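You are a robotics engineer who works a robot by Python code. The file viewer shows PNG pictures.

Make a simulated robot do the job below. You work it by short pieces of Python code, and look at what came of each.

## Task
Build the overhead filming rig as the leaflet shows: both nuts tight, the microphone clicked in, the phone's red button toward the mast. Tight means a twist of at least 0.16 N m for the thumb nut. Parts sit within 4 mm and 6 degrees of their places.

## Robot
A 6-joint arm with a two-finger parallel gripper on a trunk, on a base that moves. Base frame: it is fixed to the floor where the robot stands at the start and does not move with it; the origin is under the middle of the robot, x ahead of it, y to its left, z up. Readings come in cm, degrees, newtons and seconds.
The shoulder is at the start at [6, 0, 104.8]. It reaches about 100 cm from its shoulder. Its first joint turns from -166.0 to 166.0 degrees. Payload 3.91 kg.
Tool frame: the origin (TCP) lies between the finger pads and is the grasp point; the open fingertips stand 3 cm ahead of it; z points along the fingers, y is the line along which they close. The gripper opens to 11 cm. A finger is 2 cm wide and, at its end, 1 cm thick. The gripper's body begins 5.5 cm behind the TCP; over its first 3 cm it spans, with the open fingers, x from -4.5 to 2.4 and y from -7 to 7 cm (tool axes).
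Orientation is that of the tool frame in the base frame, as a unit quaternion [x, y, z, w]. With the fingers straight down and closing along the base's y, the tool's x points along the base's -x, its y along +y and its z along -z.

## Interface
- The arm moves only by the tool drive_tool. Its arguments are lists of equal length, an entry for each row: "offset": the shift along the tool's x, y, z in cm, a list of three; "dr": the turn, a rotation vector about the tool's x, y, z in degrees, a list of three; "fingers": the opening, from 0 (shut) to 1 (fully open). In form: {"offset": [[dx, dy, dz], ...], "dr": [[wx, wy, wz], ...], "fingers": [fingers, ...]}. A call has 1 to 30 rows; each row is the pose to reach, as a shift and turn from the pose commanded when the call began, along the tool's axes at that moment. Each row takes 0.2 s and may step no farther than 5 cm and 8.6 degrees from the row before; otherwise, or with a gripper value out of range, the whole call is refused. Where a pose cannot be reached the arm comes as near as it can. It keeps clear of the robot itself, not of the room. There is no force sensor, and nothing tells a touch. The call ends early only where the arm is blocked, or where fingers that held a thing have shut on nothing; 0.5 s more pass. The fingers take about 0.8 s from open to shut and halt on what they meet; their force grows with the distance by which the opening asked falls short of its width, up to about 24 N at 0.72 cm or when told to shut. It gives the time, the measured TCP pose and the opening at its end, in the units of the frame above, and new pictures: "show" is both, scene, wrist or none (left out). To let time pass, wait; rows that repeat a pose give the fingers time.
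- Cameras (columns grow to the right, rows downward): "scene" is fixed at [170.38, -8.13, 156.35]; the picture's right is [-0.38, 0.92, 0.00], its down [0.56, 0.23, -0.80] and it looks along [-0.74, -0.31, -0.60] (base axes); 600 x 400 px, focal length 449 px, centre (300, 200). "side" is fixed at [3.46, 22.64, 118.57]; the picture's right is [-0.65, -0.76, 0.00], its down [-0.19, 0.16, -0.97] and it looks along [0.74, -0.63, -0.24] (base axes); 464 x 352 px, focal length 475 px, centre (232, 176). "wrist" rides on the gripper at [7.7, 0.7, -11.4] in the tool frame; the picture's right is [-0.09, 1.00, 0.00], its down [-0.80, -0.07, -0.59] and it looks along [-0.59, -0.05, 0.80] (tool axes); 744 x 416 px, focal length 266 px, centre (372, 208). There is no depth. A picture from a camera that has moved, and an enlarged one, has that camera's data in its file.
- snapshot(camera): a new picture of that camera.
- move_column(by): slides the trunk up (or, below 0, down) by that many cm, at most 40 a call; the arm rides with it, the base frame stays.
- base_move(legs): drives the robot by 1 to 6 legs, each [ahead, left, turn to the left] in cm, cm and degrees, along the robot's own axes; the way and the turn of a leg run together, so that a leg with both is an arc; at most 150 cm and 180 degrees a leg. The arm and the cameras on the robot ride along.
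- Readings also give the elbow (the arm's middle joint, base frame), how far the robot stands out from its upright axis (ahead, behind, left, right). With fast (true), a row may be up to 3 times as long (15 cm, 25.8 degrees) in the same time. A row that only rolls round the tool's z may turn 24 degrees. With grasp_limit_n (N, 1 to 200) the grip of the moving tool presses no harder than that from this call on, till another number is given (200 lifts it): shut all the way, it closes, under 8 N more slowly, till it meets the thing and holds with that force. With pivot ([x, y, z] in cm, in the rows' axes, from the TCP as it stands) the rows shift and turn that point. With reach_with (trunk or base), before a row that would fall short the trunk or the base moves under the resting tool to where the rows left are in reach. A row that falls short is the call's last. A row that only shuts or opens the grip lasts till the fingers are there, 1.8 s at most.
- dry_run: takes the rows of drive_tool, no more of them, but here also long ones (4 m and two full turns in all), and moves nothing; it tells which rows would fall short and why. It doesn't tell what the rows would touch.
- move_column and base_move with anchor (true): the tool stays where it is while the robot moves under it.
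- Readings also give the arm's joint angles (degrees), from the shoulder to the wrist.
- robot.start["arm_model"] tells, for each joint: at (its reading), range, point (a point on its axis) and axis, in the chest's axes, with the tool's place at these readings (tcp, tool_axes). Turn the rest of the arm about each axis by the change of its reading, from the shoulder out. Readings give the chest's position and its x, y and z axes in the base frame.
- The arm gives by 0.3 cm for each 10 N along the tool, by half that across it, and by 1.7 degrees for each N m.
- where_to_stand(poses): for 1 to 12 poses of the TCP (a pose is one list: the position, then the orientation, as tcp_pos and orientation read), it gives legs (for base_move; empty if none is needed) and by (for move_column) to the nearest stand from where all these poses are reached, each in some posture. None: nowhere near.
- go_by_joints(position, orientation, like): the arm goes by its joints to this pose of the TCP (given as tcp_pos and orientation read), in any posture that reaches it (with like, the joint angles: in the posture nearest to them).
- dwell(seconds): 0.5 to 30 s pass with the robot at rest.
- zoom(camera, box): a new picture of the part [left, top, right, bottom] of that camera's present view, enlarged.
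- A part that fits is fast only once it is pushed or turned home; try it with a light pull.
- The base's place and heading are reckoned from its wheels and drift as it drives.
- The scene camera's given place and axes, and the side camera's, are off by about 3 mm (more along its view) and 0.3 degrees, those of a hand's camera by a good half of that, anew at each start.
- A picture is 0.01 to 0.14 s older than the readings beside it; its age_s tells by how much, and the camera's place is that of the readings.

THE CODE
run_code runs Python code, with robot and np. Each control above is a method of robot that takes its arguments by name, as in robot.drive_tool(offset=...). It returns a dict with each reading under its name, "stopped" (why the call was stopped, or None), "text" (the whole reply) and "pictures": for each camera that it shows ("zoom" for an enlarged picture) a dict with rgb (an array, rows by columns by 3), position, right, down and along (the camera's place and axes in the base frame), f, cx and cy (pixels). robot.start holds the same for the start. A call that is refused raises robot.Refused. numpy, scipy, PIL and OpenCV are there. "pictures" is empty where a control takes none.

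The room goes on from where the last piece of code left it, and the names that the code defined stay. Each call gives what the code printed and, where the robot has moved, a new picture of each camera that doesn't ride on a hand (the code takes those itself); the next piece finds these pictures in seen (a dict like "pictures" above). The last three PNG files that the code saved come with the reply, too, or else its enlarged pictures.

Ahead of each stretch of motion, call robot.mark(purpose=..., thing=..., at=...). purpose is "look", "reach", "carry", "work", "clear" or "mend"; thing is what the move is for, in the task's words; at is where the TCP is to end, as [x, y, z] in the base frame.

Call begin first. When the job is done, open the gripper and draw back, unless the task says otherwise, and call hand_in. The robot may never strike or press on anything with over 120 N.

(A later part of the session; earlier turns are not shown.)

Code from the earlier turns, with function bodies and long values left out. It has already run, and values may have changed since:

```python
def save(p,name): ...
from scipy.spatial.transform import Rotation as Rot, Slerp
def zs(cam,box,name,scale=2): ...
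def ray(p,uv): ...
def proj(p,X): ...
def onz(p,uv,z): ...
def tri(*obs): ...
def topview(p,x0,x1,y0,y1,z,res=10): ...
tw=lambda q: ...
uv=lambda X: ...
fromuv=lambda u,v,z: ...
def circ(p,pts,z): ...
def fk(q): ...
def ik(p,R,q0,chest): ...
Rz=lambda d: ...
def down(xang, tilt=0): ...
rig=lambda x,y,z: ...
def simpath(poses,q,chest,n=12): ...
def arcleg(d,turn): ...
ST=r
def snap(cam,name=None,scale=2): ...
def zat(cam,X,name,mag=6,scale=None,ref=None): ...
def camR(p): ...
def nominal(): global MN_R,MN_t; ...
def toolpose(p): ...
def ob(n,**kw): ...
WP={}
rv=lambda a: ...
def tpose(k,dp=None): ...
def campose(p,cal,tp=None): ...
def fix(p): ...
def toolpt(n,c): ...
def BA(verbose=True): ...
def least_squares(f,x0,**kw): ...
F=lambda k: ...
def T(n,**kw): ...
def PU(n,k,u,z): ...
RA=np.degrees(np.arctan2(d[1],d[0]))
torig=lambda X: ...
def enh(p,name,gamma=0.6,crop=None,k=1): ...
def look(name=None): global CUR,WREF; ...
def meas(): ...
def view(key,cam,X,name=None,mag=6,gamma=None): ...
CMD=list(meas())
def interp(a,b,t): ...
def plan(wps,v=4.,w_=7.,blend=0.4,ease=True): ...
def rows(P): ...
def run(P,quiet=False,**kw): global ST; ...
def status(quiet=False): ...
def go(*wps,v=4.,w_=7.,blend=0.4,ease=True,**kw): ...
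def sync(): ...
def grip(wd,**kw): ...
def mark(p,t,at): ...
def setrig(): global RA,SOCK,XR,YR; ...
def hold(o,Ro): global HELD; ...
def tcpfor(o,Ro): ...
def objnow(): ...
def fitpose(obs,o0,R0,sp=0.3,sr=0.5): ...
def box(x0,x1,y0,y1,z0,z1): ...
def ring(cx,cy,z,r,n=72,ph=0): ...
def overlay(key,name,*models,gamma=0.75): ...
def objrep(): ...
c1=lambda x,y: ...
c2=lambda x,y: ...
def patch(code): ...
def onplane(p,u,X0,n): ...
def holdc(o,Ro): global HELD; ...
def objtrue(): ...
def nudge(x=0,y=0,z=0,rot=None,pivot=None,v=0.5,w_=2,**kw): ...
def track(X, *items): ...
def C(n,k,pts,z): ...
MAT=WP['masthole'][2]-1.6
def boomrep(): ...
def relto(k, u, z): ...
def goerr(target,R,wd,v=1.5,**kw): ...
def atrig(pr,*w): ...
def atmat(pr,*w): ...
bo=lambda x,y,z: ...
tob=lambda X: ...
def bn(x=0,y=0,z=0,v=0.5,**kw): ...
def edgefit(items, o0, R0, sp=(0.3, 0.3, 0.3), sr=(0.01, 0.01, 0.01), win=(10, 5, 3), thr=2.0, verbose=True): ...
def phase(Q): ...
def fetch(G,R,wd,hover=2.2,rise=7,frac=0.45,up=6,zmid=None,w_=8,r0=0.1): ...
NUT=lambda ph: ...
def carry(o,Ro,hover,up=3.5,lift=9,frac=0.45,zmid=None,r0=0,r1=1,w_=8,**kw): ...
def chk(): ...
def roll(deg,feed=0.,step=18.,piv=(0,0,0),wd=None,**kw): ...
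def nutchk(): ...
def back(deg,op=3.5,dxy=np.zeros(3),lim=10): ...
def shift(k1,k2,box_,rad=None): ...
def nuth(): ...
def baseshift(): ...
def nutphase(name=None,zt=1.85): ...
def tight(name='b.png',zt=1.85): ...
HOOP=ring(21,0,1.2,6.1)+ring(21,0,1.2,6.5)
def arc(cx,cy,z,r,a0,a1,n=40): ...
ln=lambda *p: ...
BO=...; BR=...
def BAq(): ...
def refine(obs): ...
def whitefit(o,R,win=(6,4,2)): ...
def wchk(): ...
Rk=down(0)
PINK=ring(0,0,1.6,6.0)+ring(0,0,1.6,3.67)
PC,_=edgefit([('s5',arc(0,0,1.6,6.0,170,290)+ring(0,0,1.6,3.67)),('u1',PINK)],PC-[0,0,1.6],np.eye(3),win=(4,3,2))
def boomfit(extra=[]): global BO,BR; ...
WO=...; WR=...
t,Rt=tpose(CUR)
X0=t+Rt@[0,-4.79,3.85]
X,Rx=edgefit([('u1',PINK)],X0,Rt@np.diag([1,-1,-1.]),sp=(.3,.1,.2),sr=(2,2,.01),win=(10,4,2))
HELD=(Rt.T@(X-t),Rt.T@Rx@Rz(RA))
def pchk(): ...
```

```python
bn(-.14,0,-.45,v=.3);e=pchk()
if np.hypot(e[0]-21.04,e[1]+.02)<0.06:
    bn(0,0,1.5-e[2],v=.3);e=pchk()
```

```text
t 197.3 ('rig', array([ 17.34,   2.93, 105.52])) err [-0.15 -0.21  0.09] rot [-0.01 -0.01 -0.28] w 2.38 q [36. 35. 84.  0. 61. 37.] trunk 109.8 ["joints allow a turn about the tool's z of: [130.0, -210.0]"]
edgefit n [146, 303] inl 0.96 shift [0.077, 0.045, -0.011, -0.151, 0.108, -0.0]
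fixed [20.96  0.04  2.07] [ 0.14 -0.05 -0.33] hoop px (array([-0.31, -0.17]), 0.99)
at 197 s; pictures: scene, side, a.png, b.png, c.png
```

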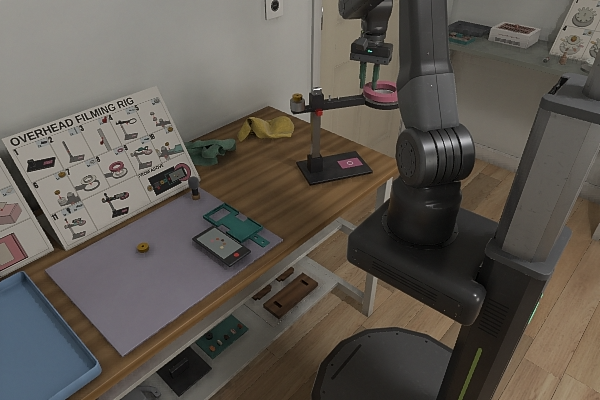

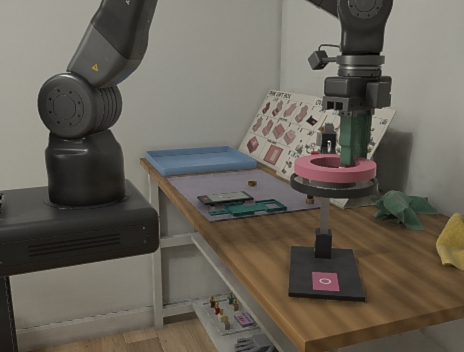

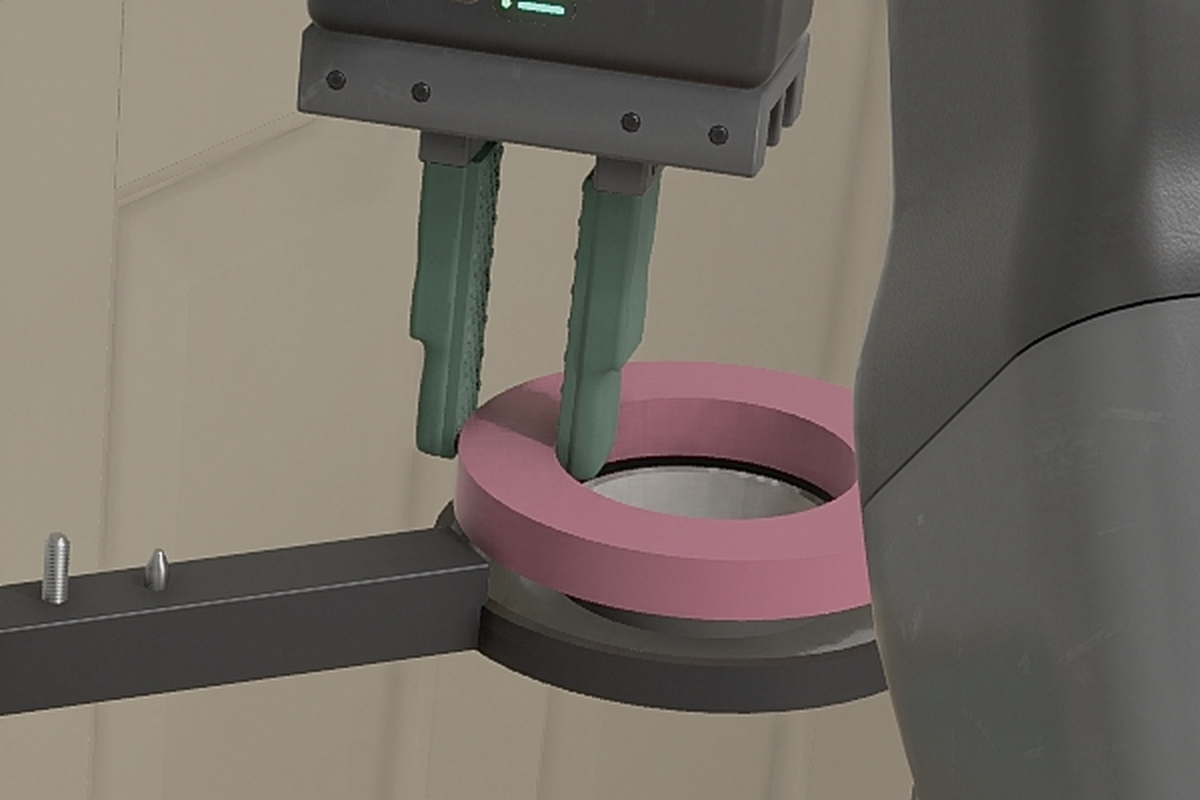

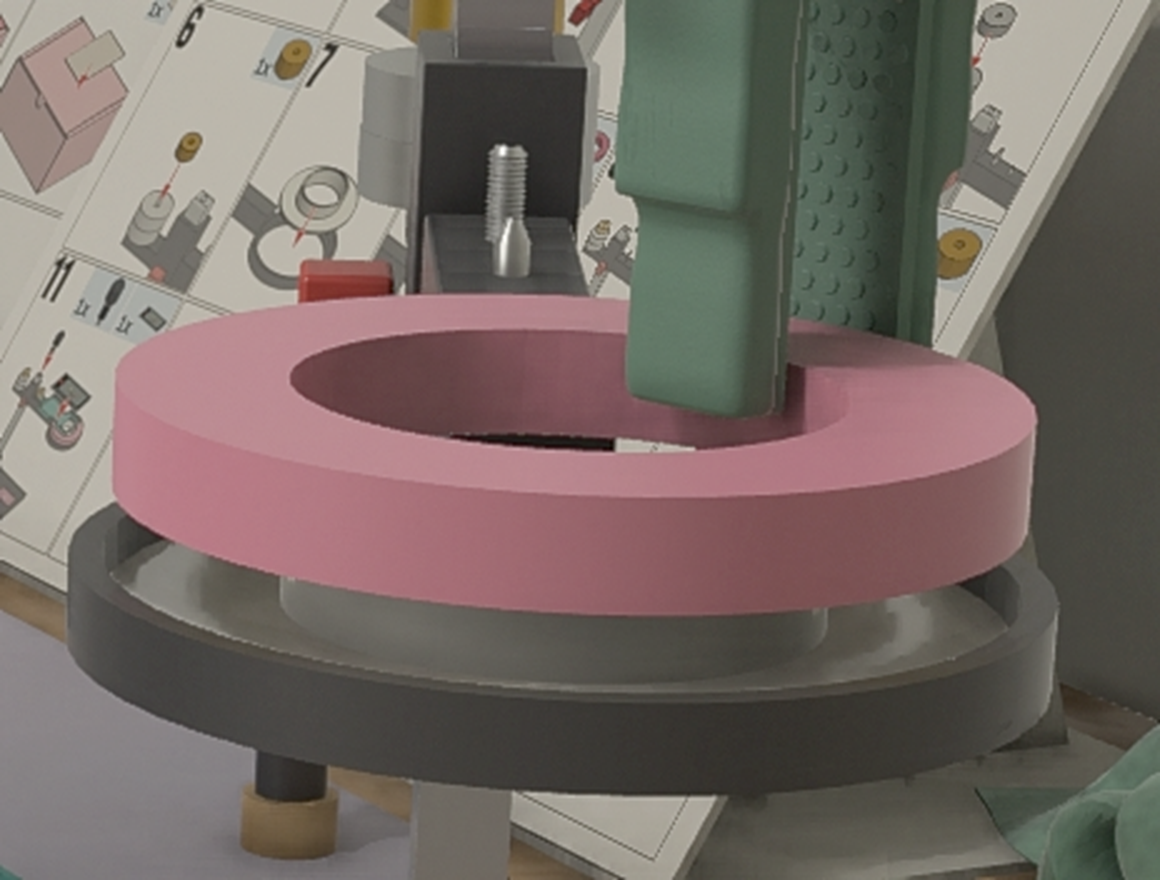

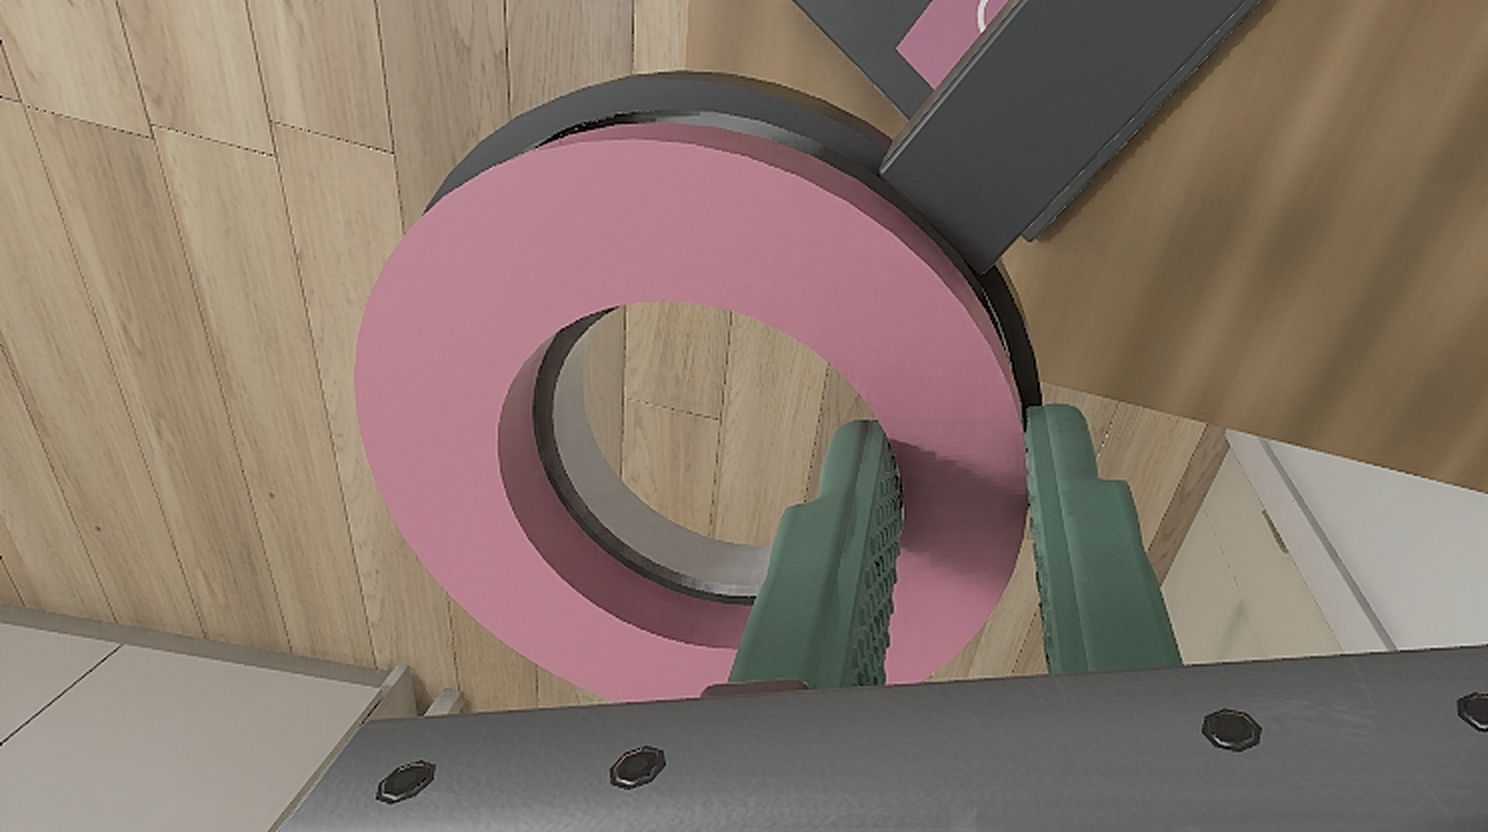

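```python
a=CMD[0]+BR@np.array([.06,-.05,-.08])
run([(a,CMD[1],0),(a-[0,0,.05],CMD[1],0),(a-[0,0,.2],CMD[1],0),(a-[0,0,.4],CMD[1],0)]);e=pchk()
```

```text
t 198.4 ('rig', array([ 17.55,   2.81, 105.02])) err [ 0.   -0.28  0.07] rot [-0.15  0.02 -0.25] w 2.38 q [36. 35. 84.  0. 60. 37.] trunk 109.8 ["joints allow a turn about the tool's z of: [130.0, -210.0]"]
edgefit n [145, 301] inl 0.96 shift [-0.078, 0.027, 0.058, -0.045, 0.085, -0.0]
fixed [21.02 -0.1   1.65] [ 0.11 -0.04 -0.29] hoop px (array([-0.31, -0.17]), 0.99)
at 198 s; pictures: scene, side, a.png, b.png, c.png
```

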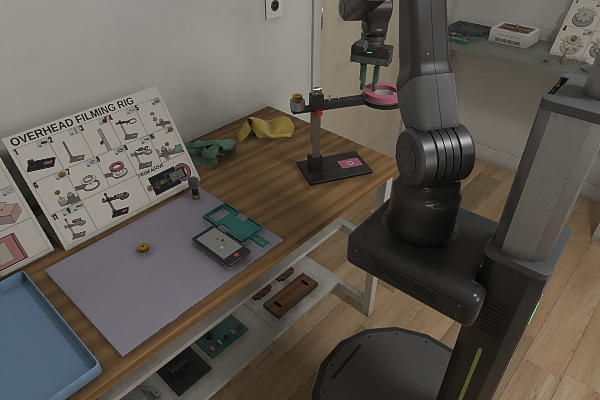

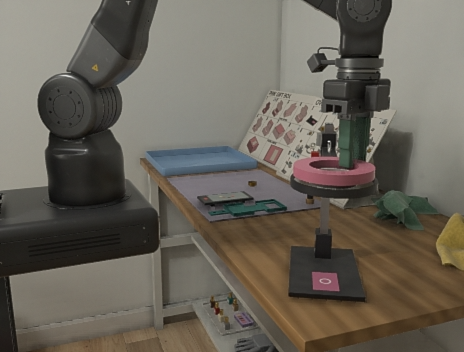

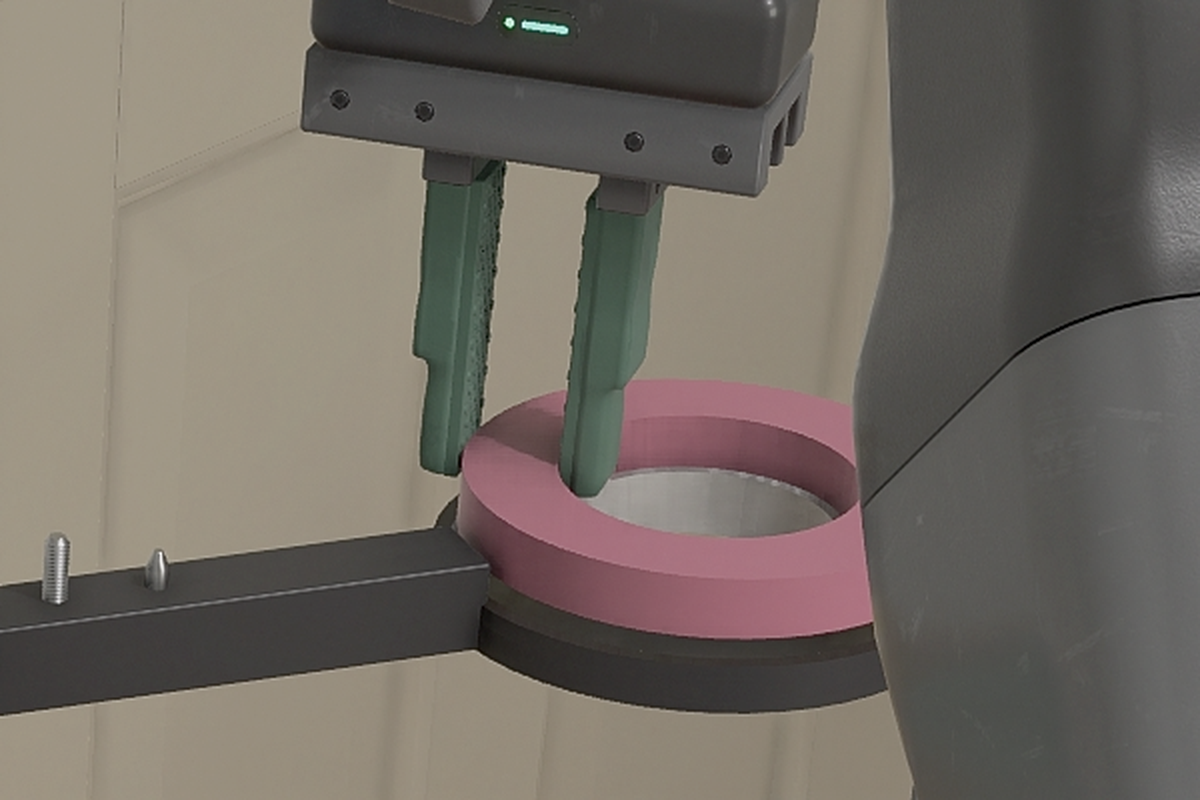

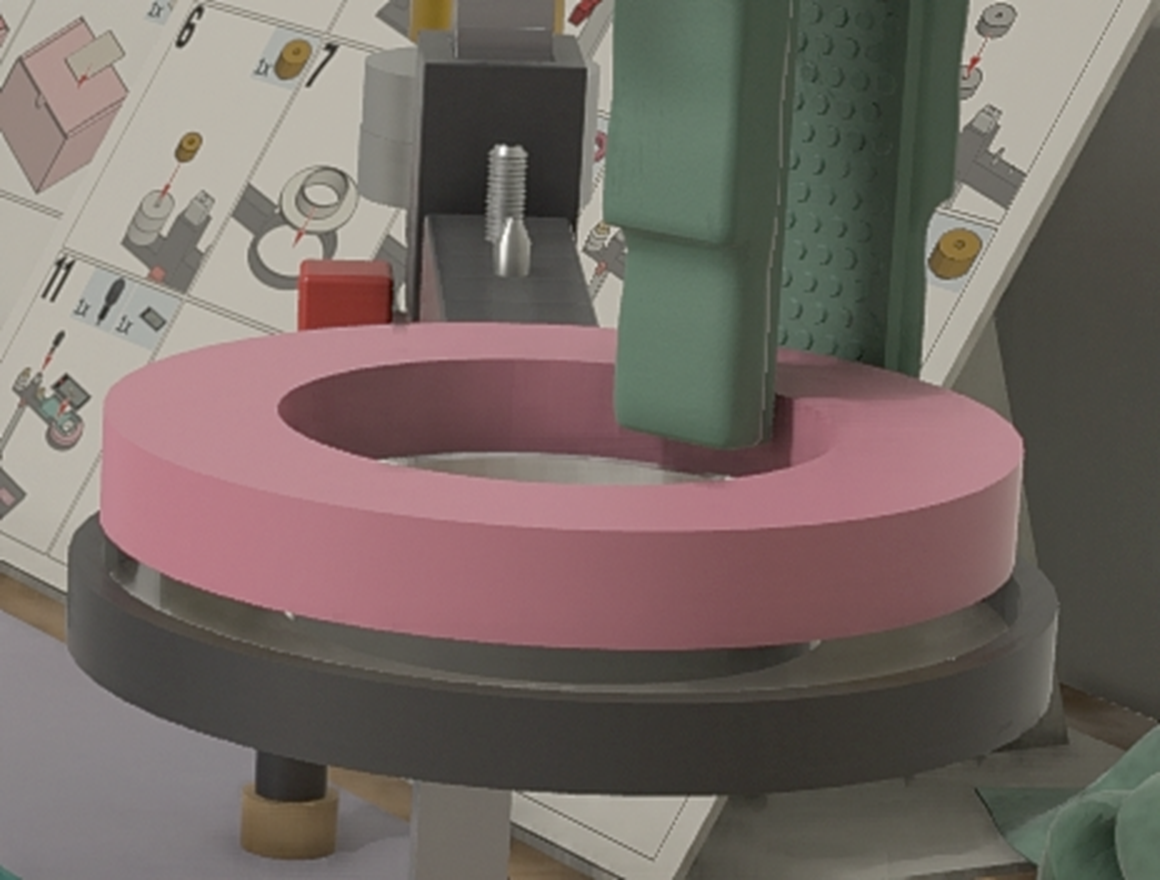

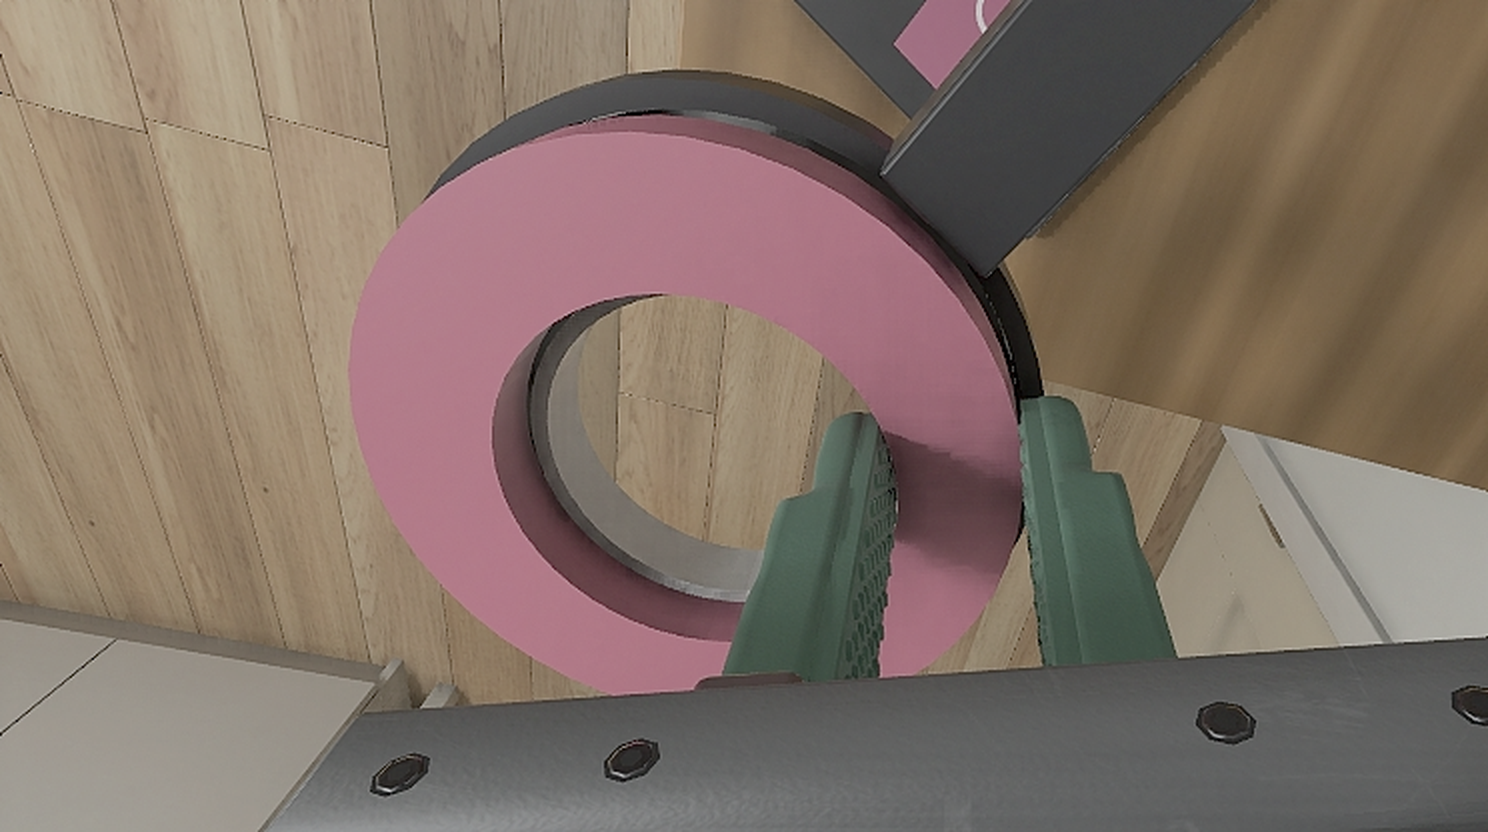

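```python
a=CMD[0]+BR@np.array([-.01,.06,-.1])
run([(a,CMD[1],0),(a-[0,0,.12],CMD[1],0),(a-[0,0,.3],CMD[1],0),(a-[0,0,.52],CMD[1],0)]);e=pchk()
```

```text
t 199.6 ('rig', array([ 17.24,   2.92, 104.48])) err [-0.3  -0.23  0.15] rot [-0.1   0.13 -0.29] w 2.38 q [36. 36. 85.  0. 60. 37.] trunk 109.8 ["joints allow a turn about the tool's z of: [130.0, -210.0]"]
edgefit n [140, 296] inl 0.96 shift [0.176, 0.068, 0.047, -0.061, -0.024, -0.0]
fixed [20.96  0.05  1.08] [ 0.14 -0.04 -0.34] hoop px (array([-0.3 , -0.11]), 0.99)
at 200 s; pictures: scene, side, a.png, b.png, c.png
```

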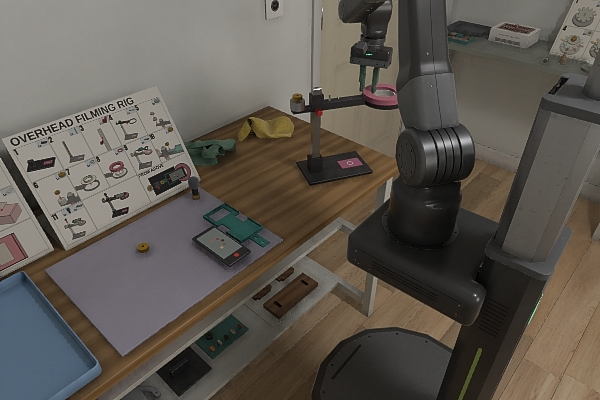

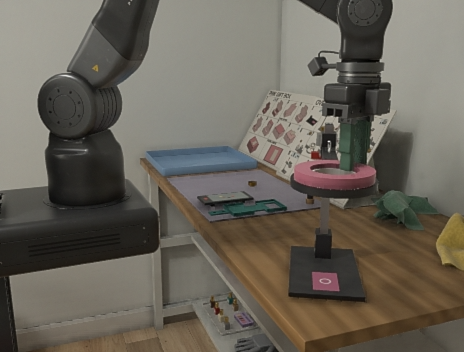

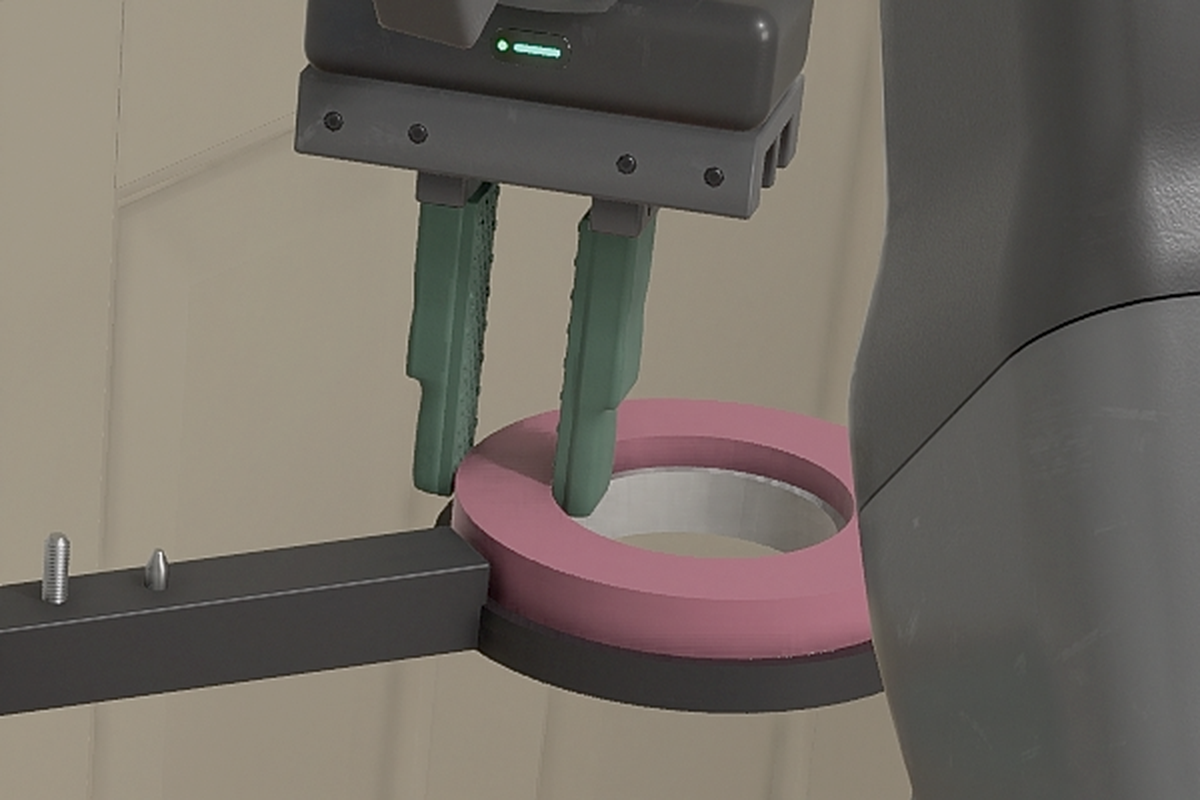

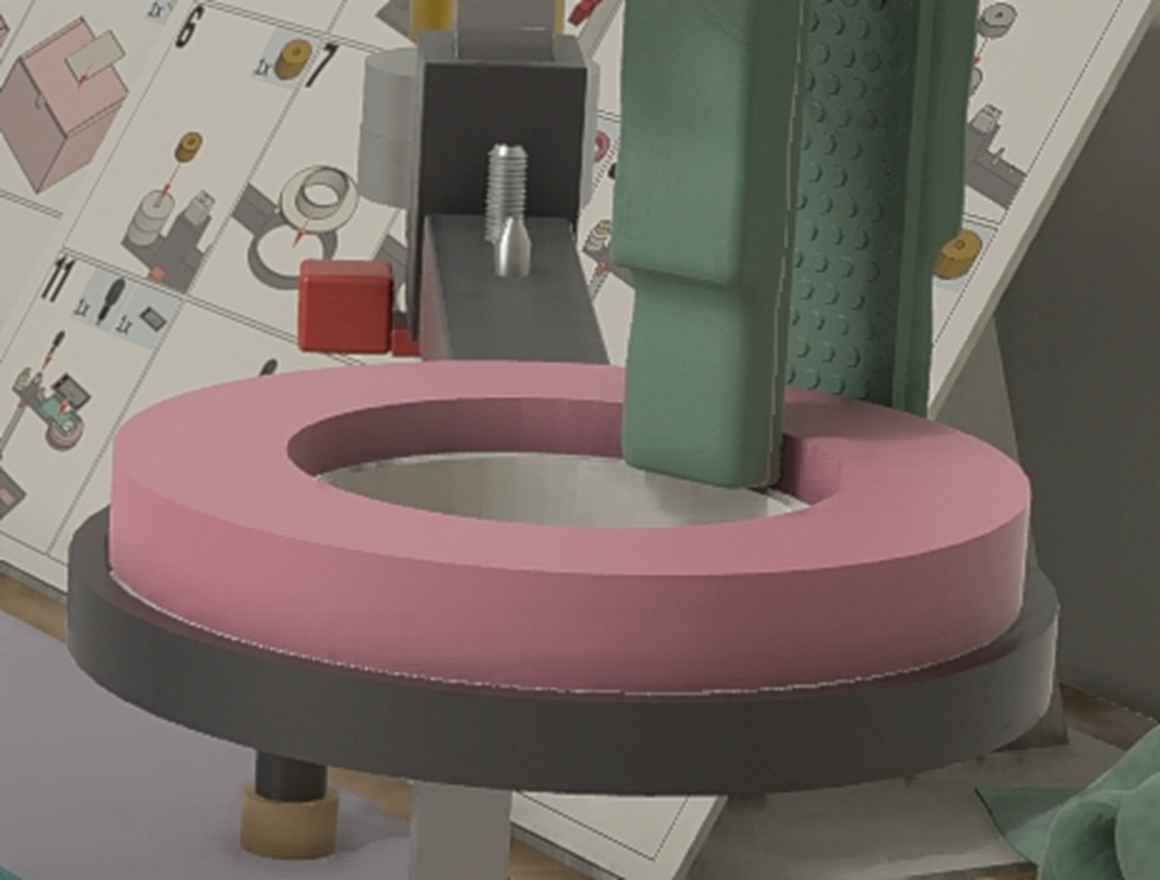

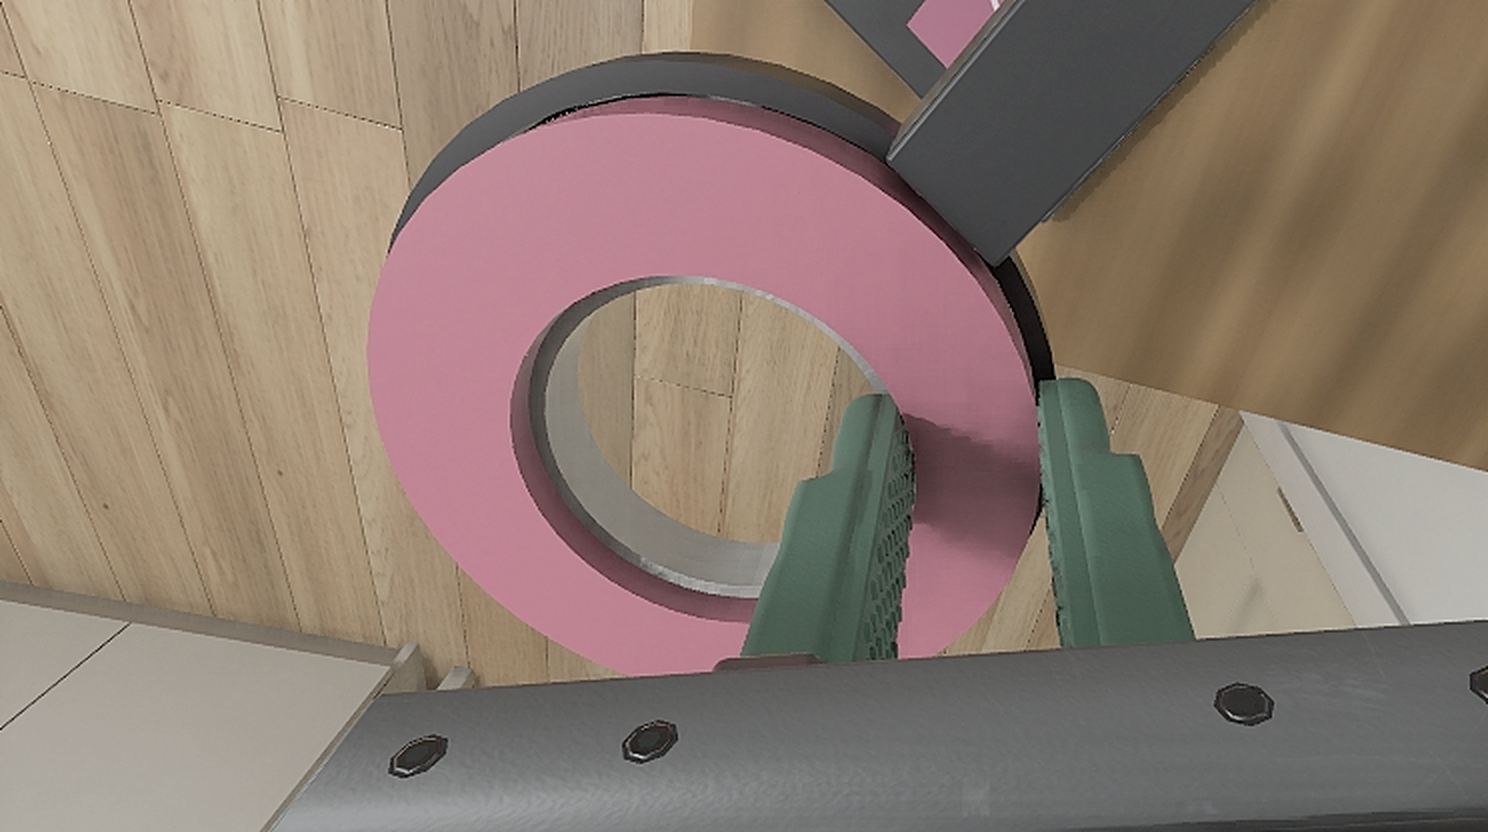

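```python
view('pa','side',rig(21,0,101),'a.png',4.5);view('pb','scene',rig(19,0,102),'b.png',6)
look('c.png')
```

```text
at 200 s; pictures: a.png, b.png, c.png
```

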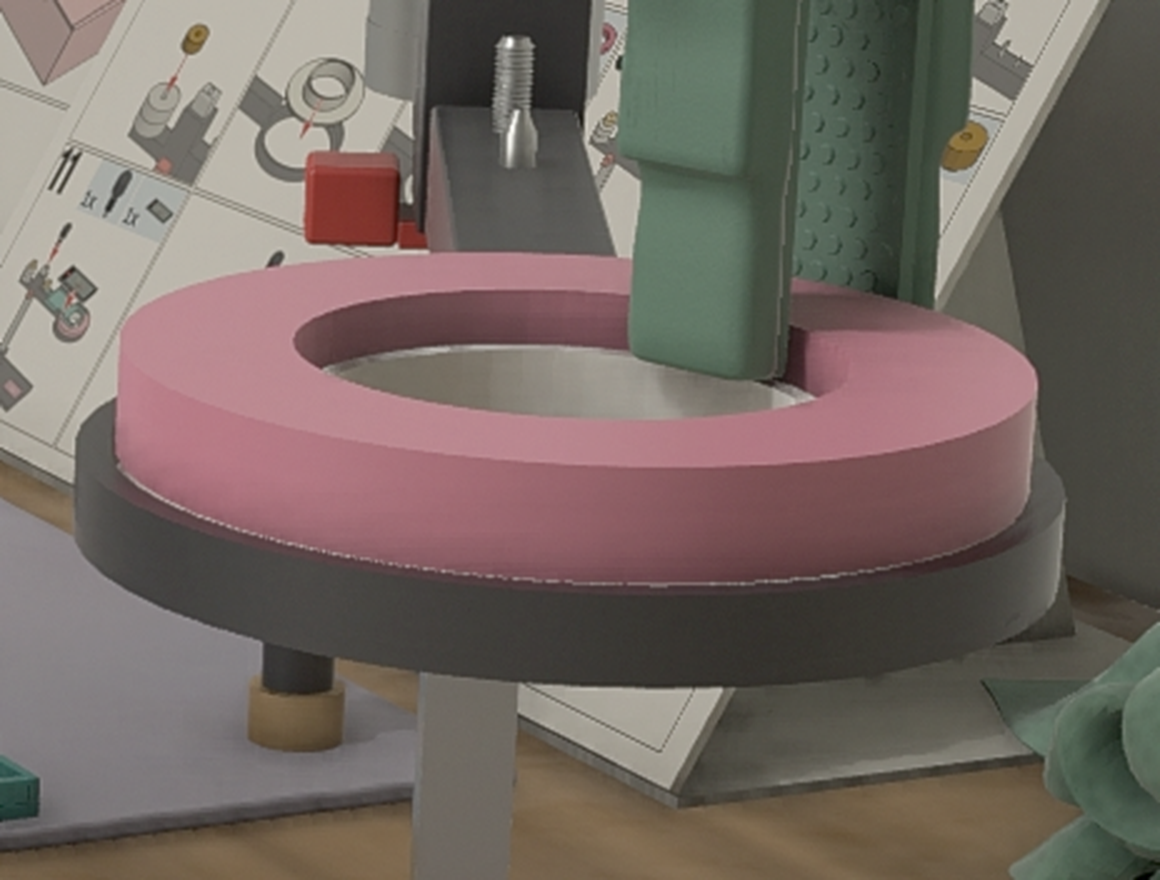

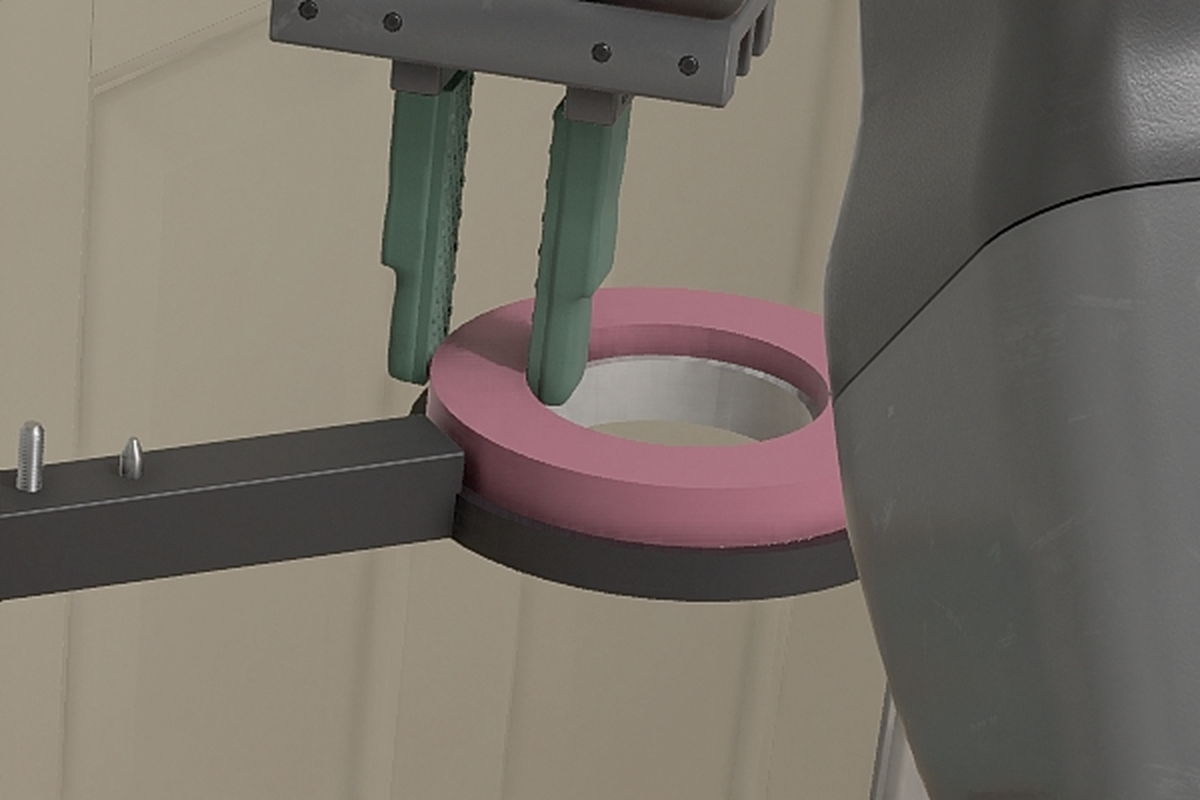

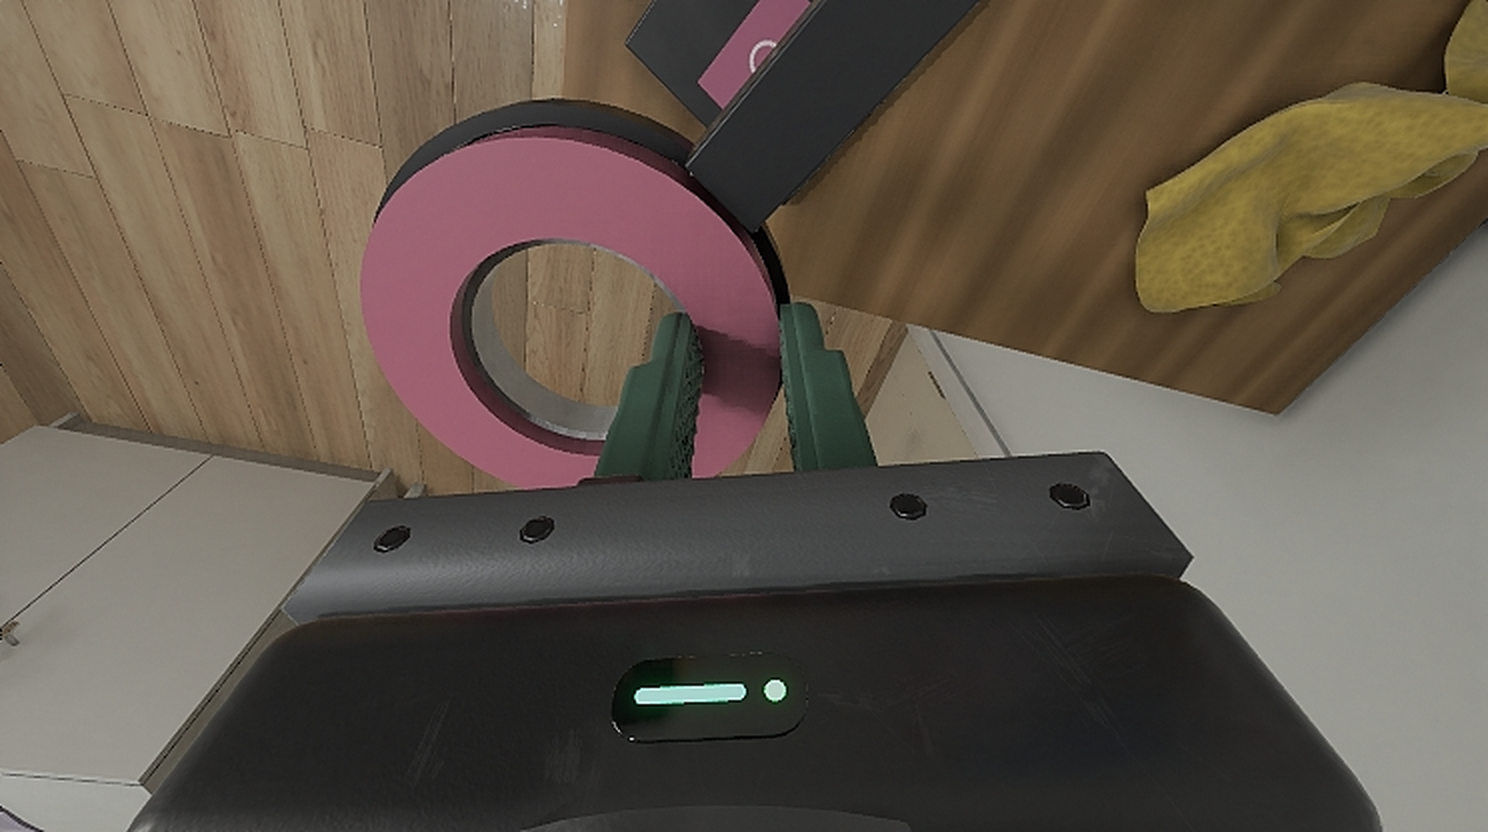

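```python
mark('clear','pink light ring',CMD[0])
grip(3.6)
look('c.png')
view('r3','side',rig(21,0,101),'a.png',4.5);view('r4','scene',rig(18,0,101),'b.png',6);view('k4','side',rig(4,0,101))
boomfit()
```

```text
t 200.5 ('rig', array([ 17.23,   2.9 , 104.51])) err [-0.31 -0.25  0.18] rot [-0.16  0.15 -0.28] w 3.58 q [36. 36. 84.  0. 60. 37.] trunk 109.8 ["joints allow a turn about the tool's z of: [130.0, -210.0]"]
edgefit n [136, 49] inl 0.89 shift [0.044, -0.021, -0.003, 0.073, 0.535, 0.712]
boom [ 0.04  0.02 99.72] [ 0.02  1.05 -0.04] stud1 [ -5.47   0.02 104.62] stud2 [  4.11   0.01 103.53] hoop [ 21.06   0.   100.53]
at 201 s; pictures: scene, side, c.png, a.png, b.png
```

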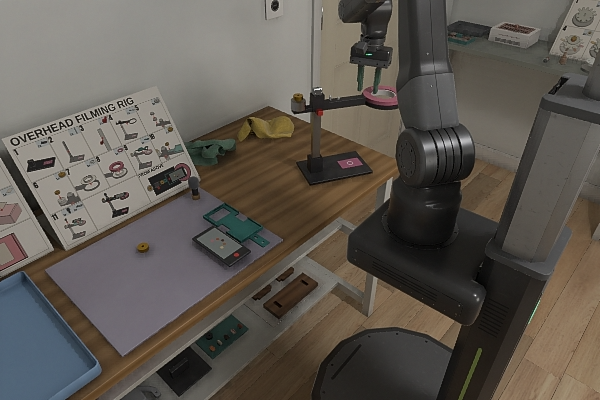

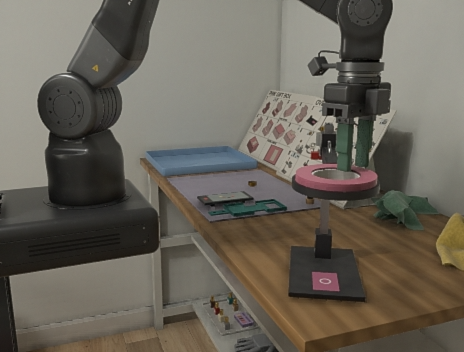

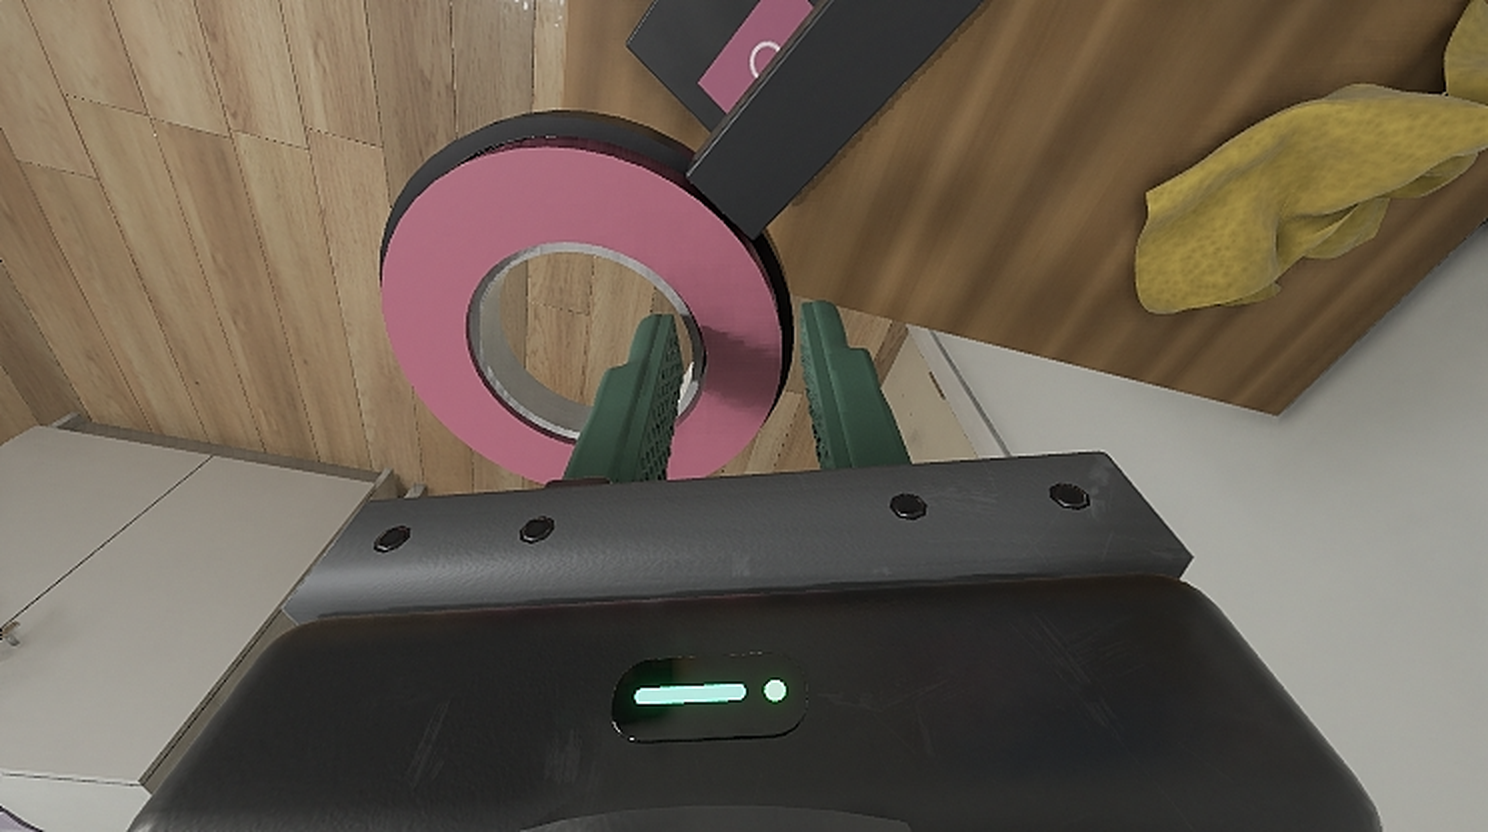

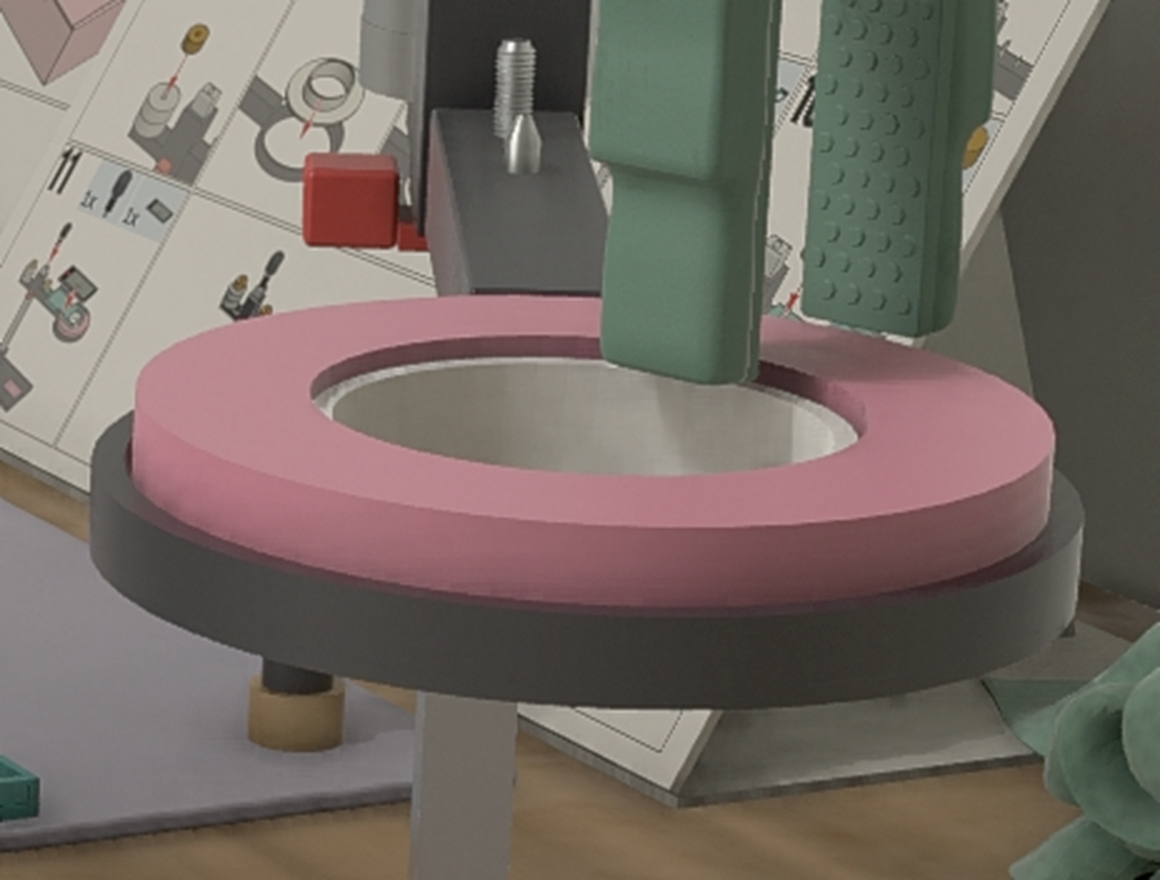

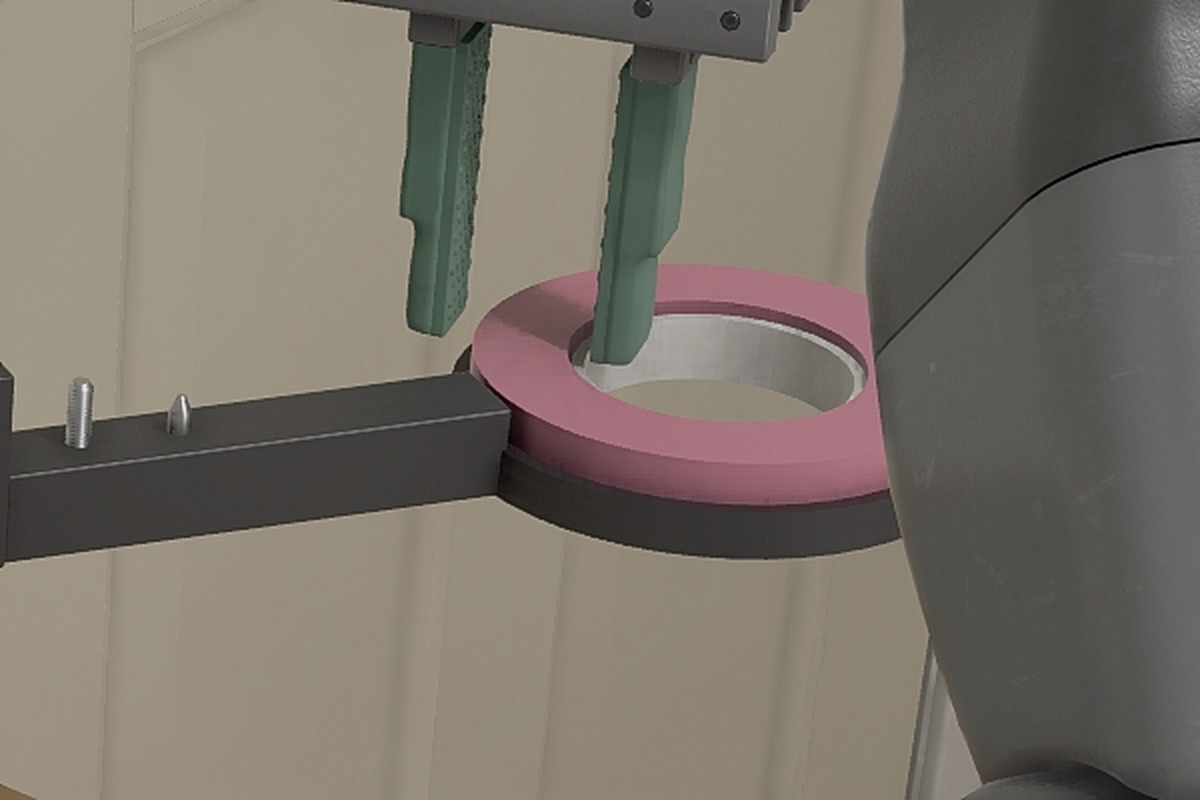

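```python
o,R=edgefit([('r3',arc(0,0,1.6,5.95,-170,60)+arc(0,0,1.6,3.6,-170,60)),('r4',arc(0,0,1.6,5.95,100,290))],bo(21,0,.6),BR,sp=(.2,.2,.3),sr=(1,1,.01))
print(tob(o),Rot.from_matrix(BR.T@R).as_rotvec(degrees=True))
view('c1','scene',fromuv(111,-23,MAT+.5),'a.png',5);view('c2','side',fromuv(109,-24,MAT+.5),'b.png',4.5)
print(WP)
```

```text
edgefit n [230, 111] inl 0.88 shift [0.007, 0.013, 0.011, -0.104, 0.179, -0.0]
[21.01  0.01  0.61] [-0.1   0.18 -0.  ]
{'btn': array([104.37, -53.6 ,  80.35]), 'dotb': array([101.04, -59.29,  80.35]), 'doto': array([102.  , -58.24,  80.35]), 'dotp': array([102.07, -61.63,  80.35]), 'dotr': array([101.08, -60.69,  80.35]), 'doty': array([103.37, -58.19,  80.35]), 'hole1': array([ 96.61, -50.33,  79.03]), 'hole2': array([ 95.72, -52.75,  79.03]), 'in1': array([ 60.9 , -50.76,  84.25]), 'in2': array([ 62.13, -49.7 ,  84.24]), 'in3': array([ 60.54, -47.84,  84.25]), 'in4': array([ 59.28, -48.89,  84.26]), 'masthole': array([109.45, -72.03,  80.23]), 'n1': array([114.74, -78.72,  80.02]), 'n2': array([109.87, -76.91,  80.02]), 'pink1': array([ 53.48, -44.29,  79.29]), 'pink2': array([ 56.91, -41.37,  79.29]), 'pink3': array([ 52.39, -36.03,  79.29]), 'pink4': array([ 48.96, -38.94,  79.29]), 'scr1': array([102.99, -65.75,  80.35]), 'scr2': array([ 97.45, -63.66,  80.35]), 'sl1': array([119.83, -87.23,  83.39]), 'sl2': array([120.7 , -84.76,  83.38]), 'sl3': array([117.48, -83.56,  83.38]), 'sl4': array([116.55, -86.07,  83.39]), 'sli1': array([119.54, -86.58,  83.39]), 'sli2': array([120.09, -85.09,  83.39]), 'sli3': array([117.79, -84.23,  83.38]), 'sli4': array([117.24, -85.75,  83.39]), 'sock1': array([ 60.81, -51.83,  84.25]), 'sock2': array([ 63.19, -49.77,  84.24]), 'sock3': array([ 60.6 , -46.77,  84.24]), 'target': array([ 52.93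, -40.15,  79.29]), 'w1': array([119.9 , -80.66,  79.82]), 'w2': array([ 98.54, -68.01,  79.82]), 'hA': array([ 61.1 , -48.45,  99.24]), 'hB': array([ 61.64, -49.1 ,  99.24]), 'mtop': array([ 60.74, -49.31, 106.27]), 'mtop2': array([ 60.72, -49.3 , 106.26]), 'nutA': array([ 64.06, -53.39, 106.76])}
at 201 s; pictures: a.png, b.png
```

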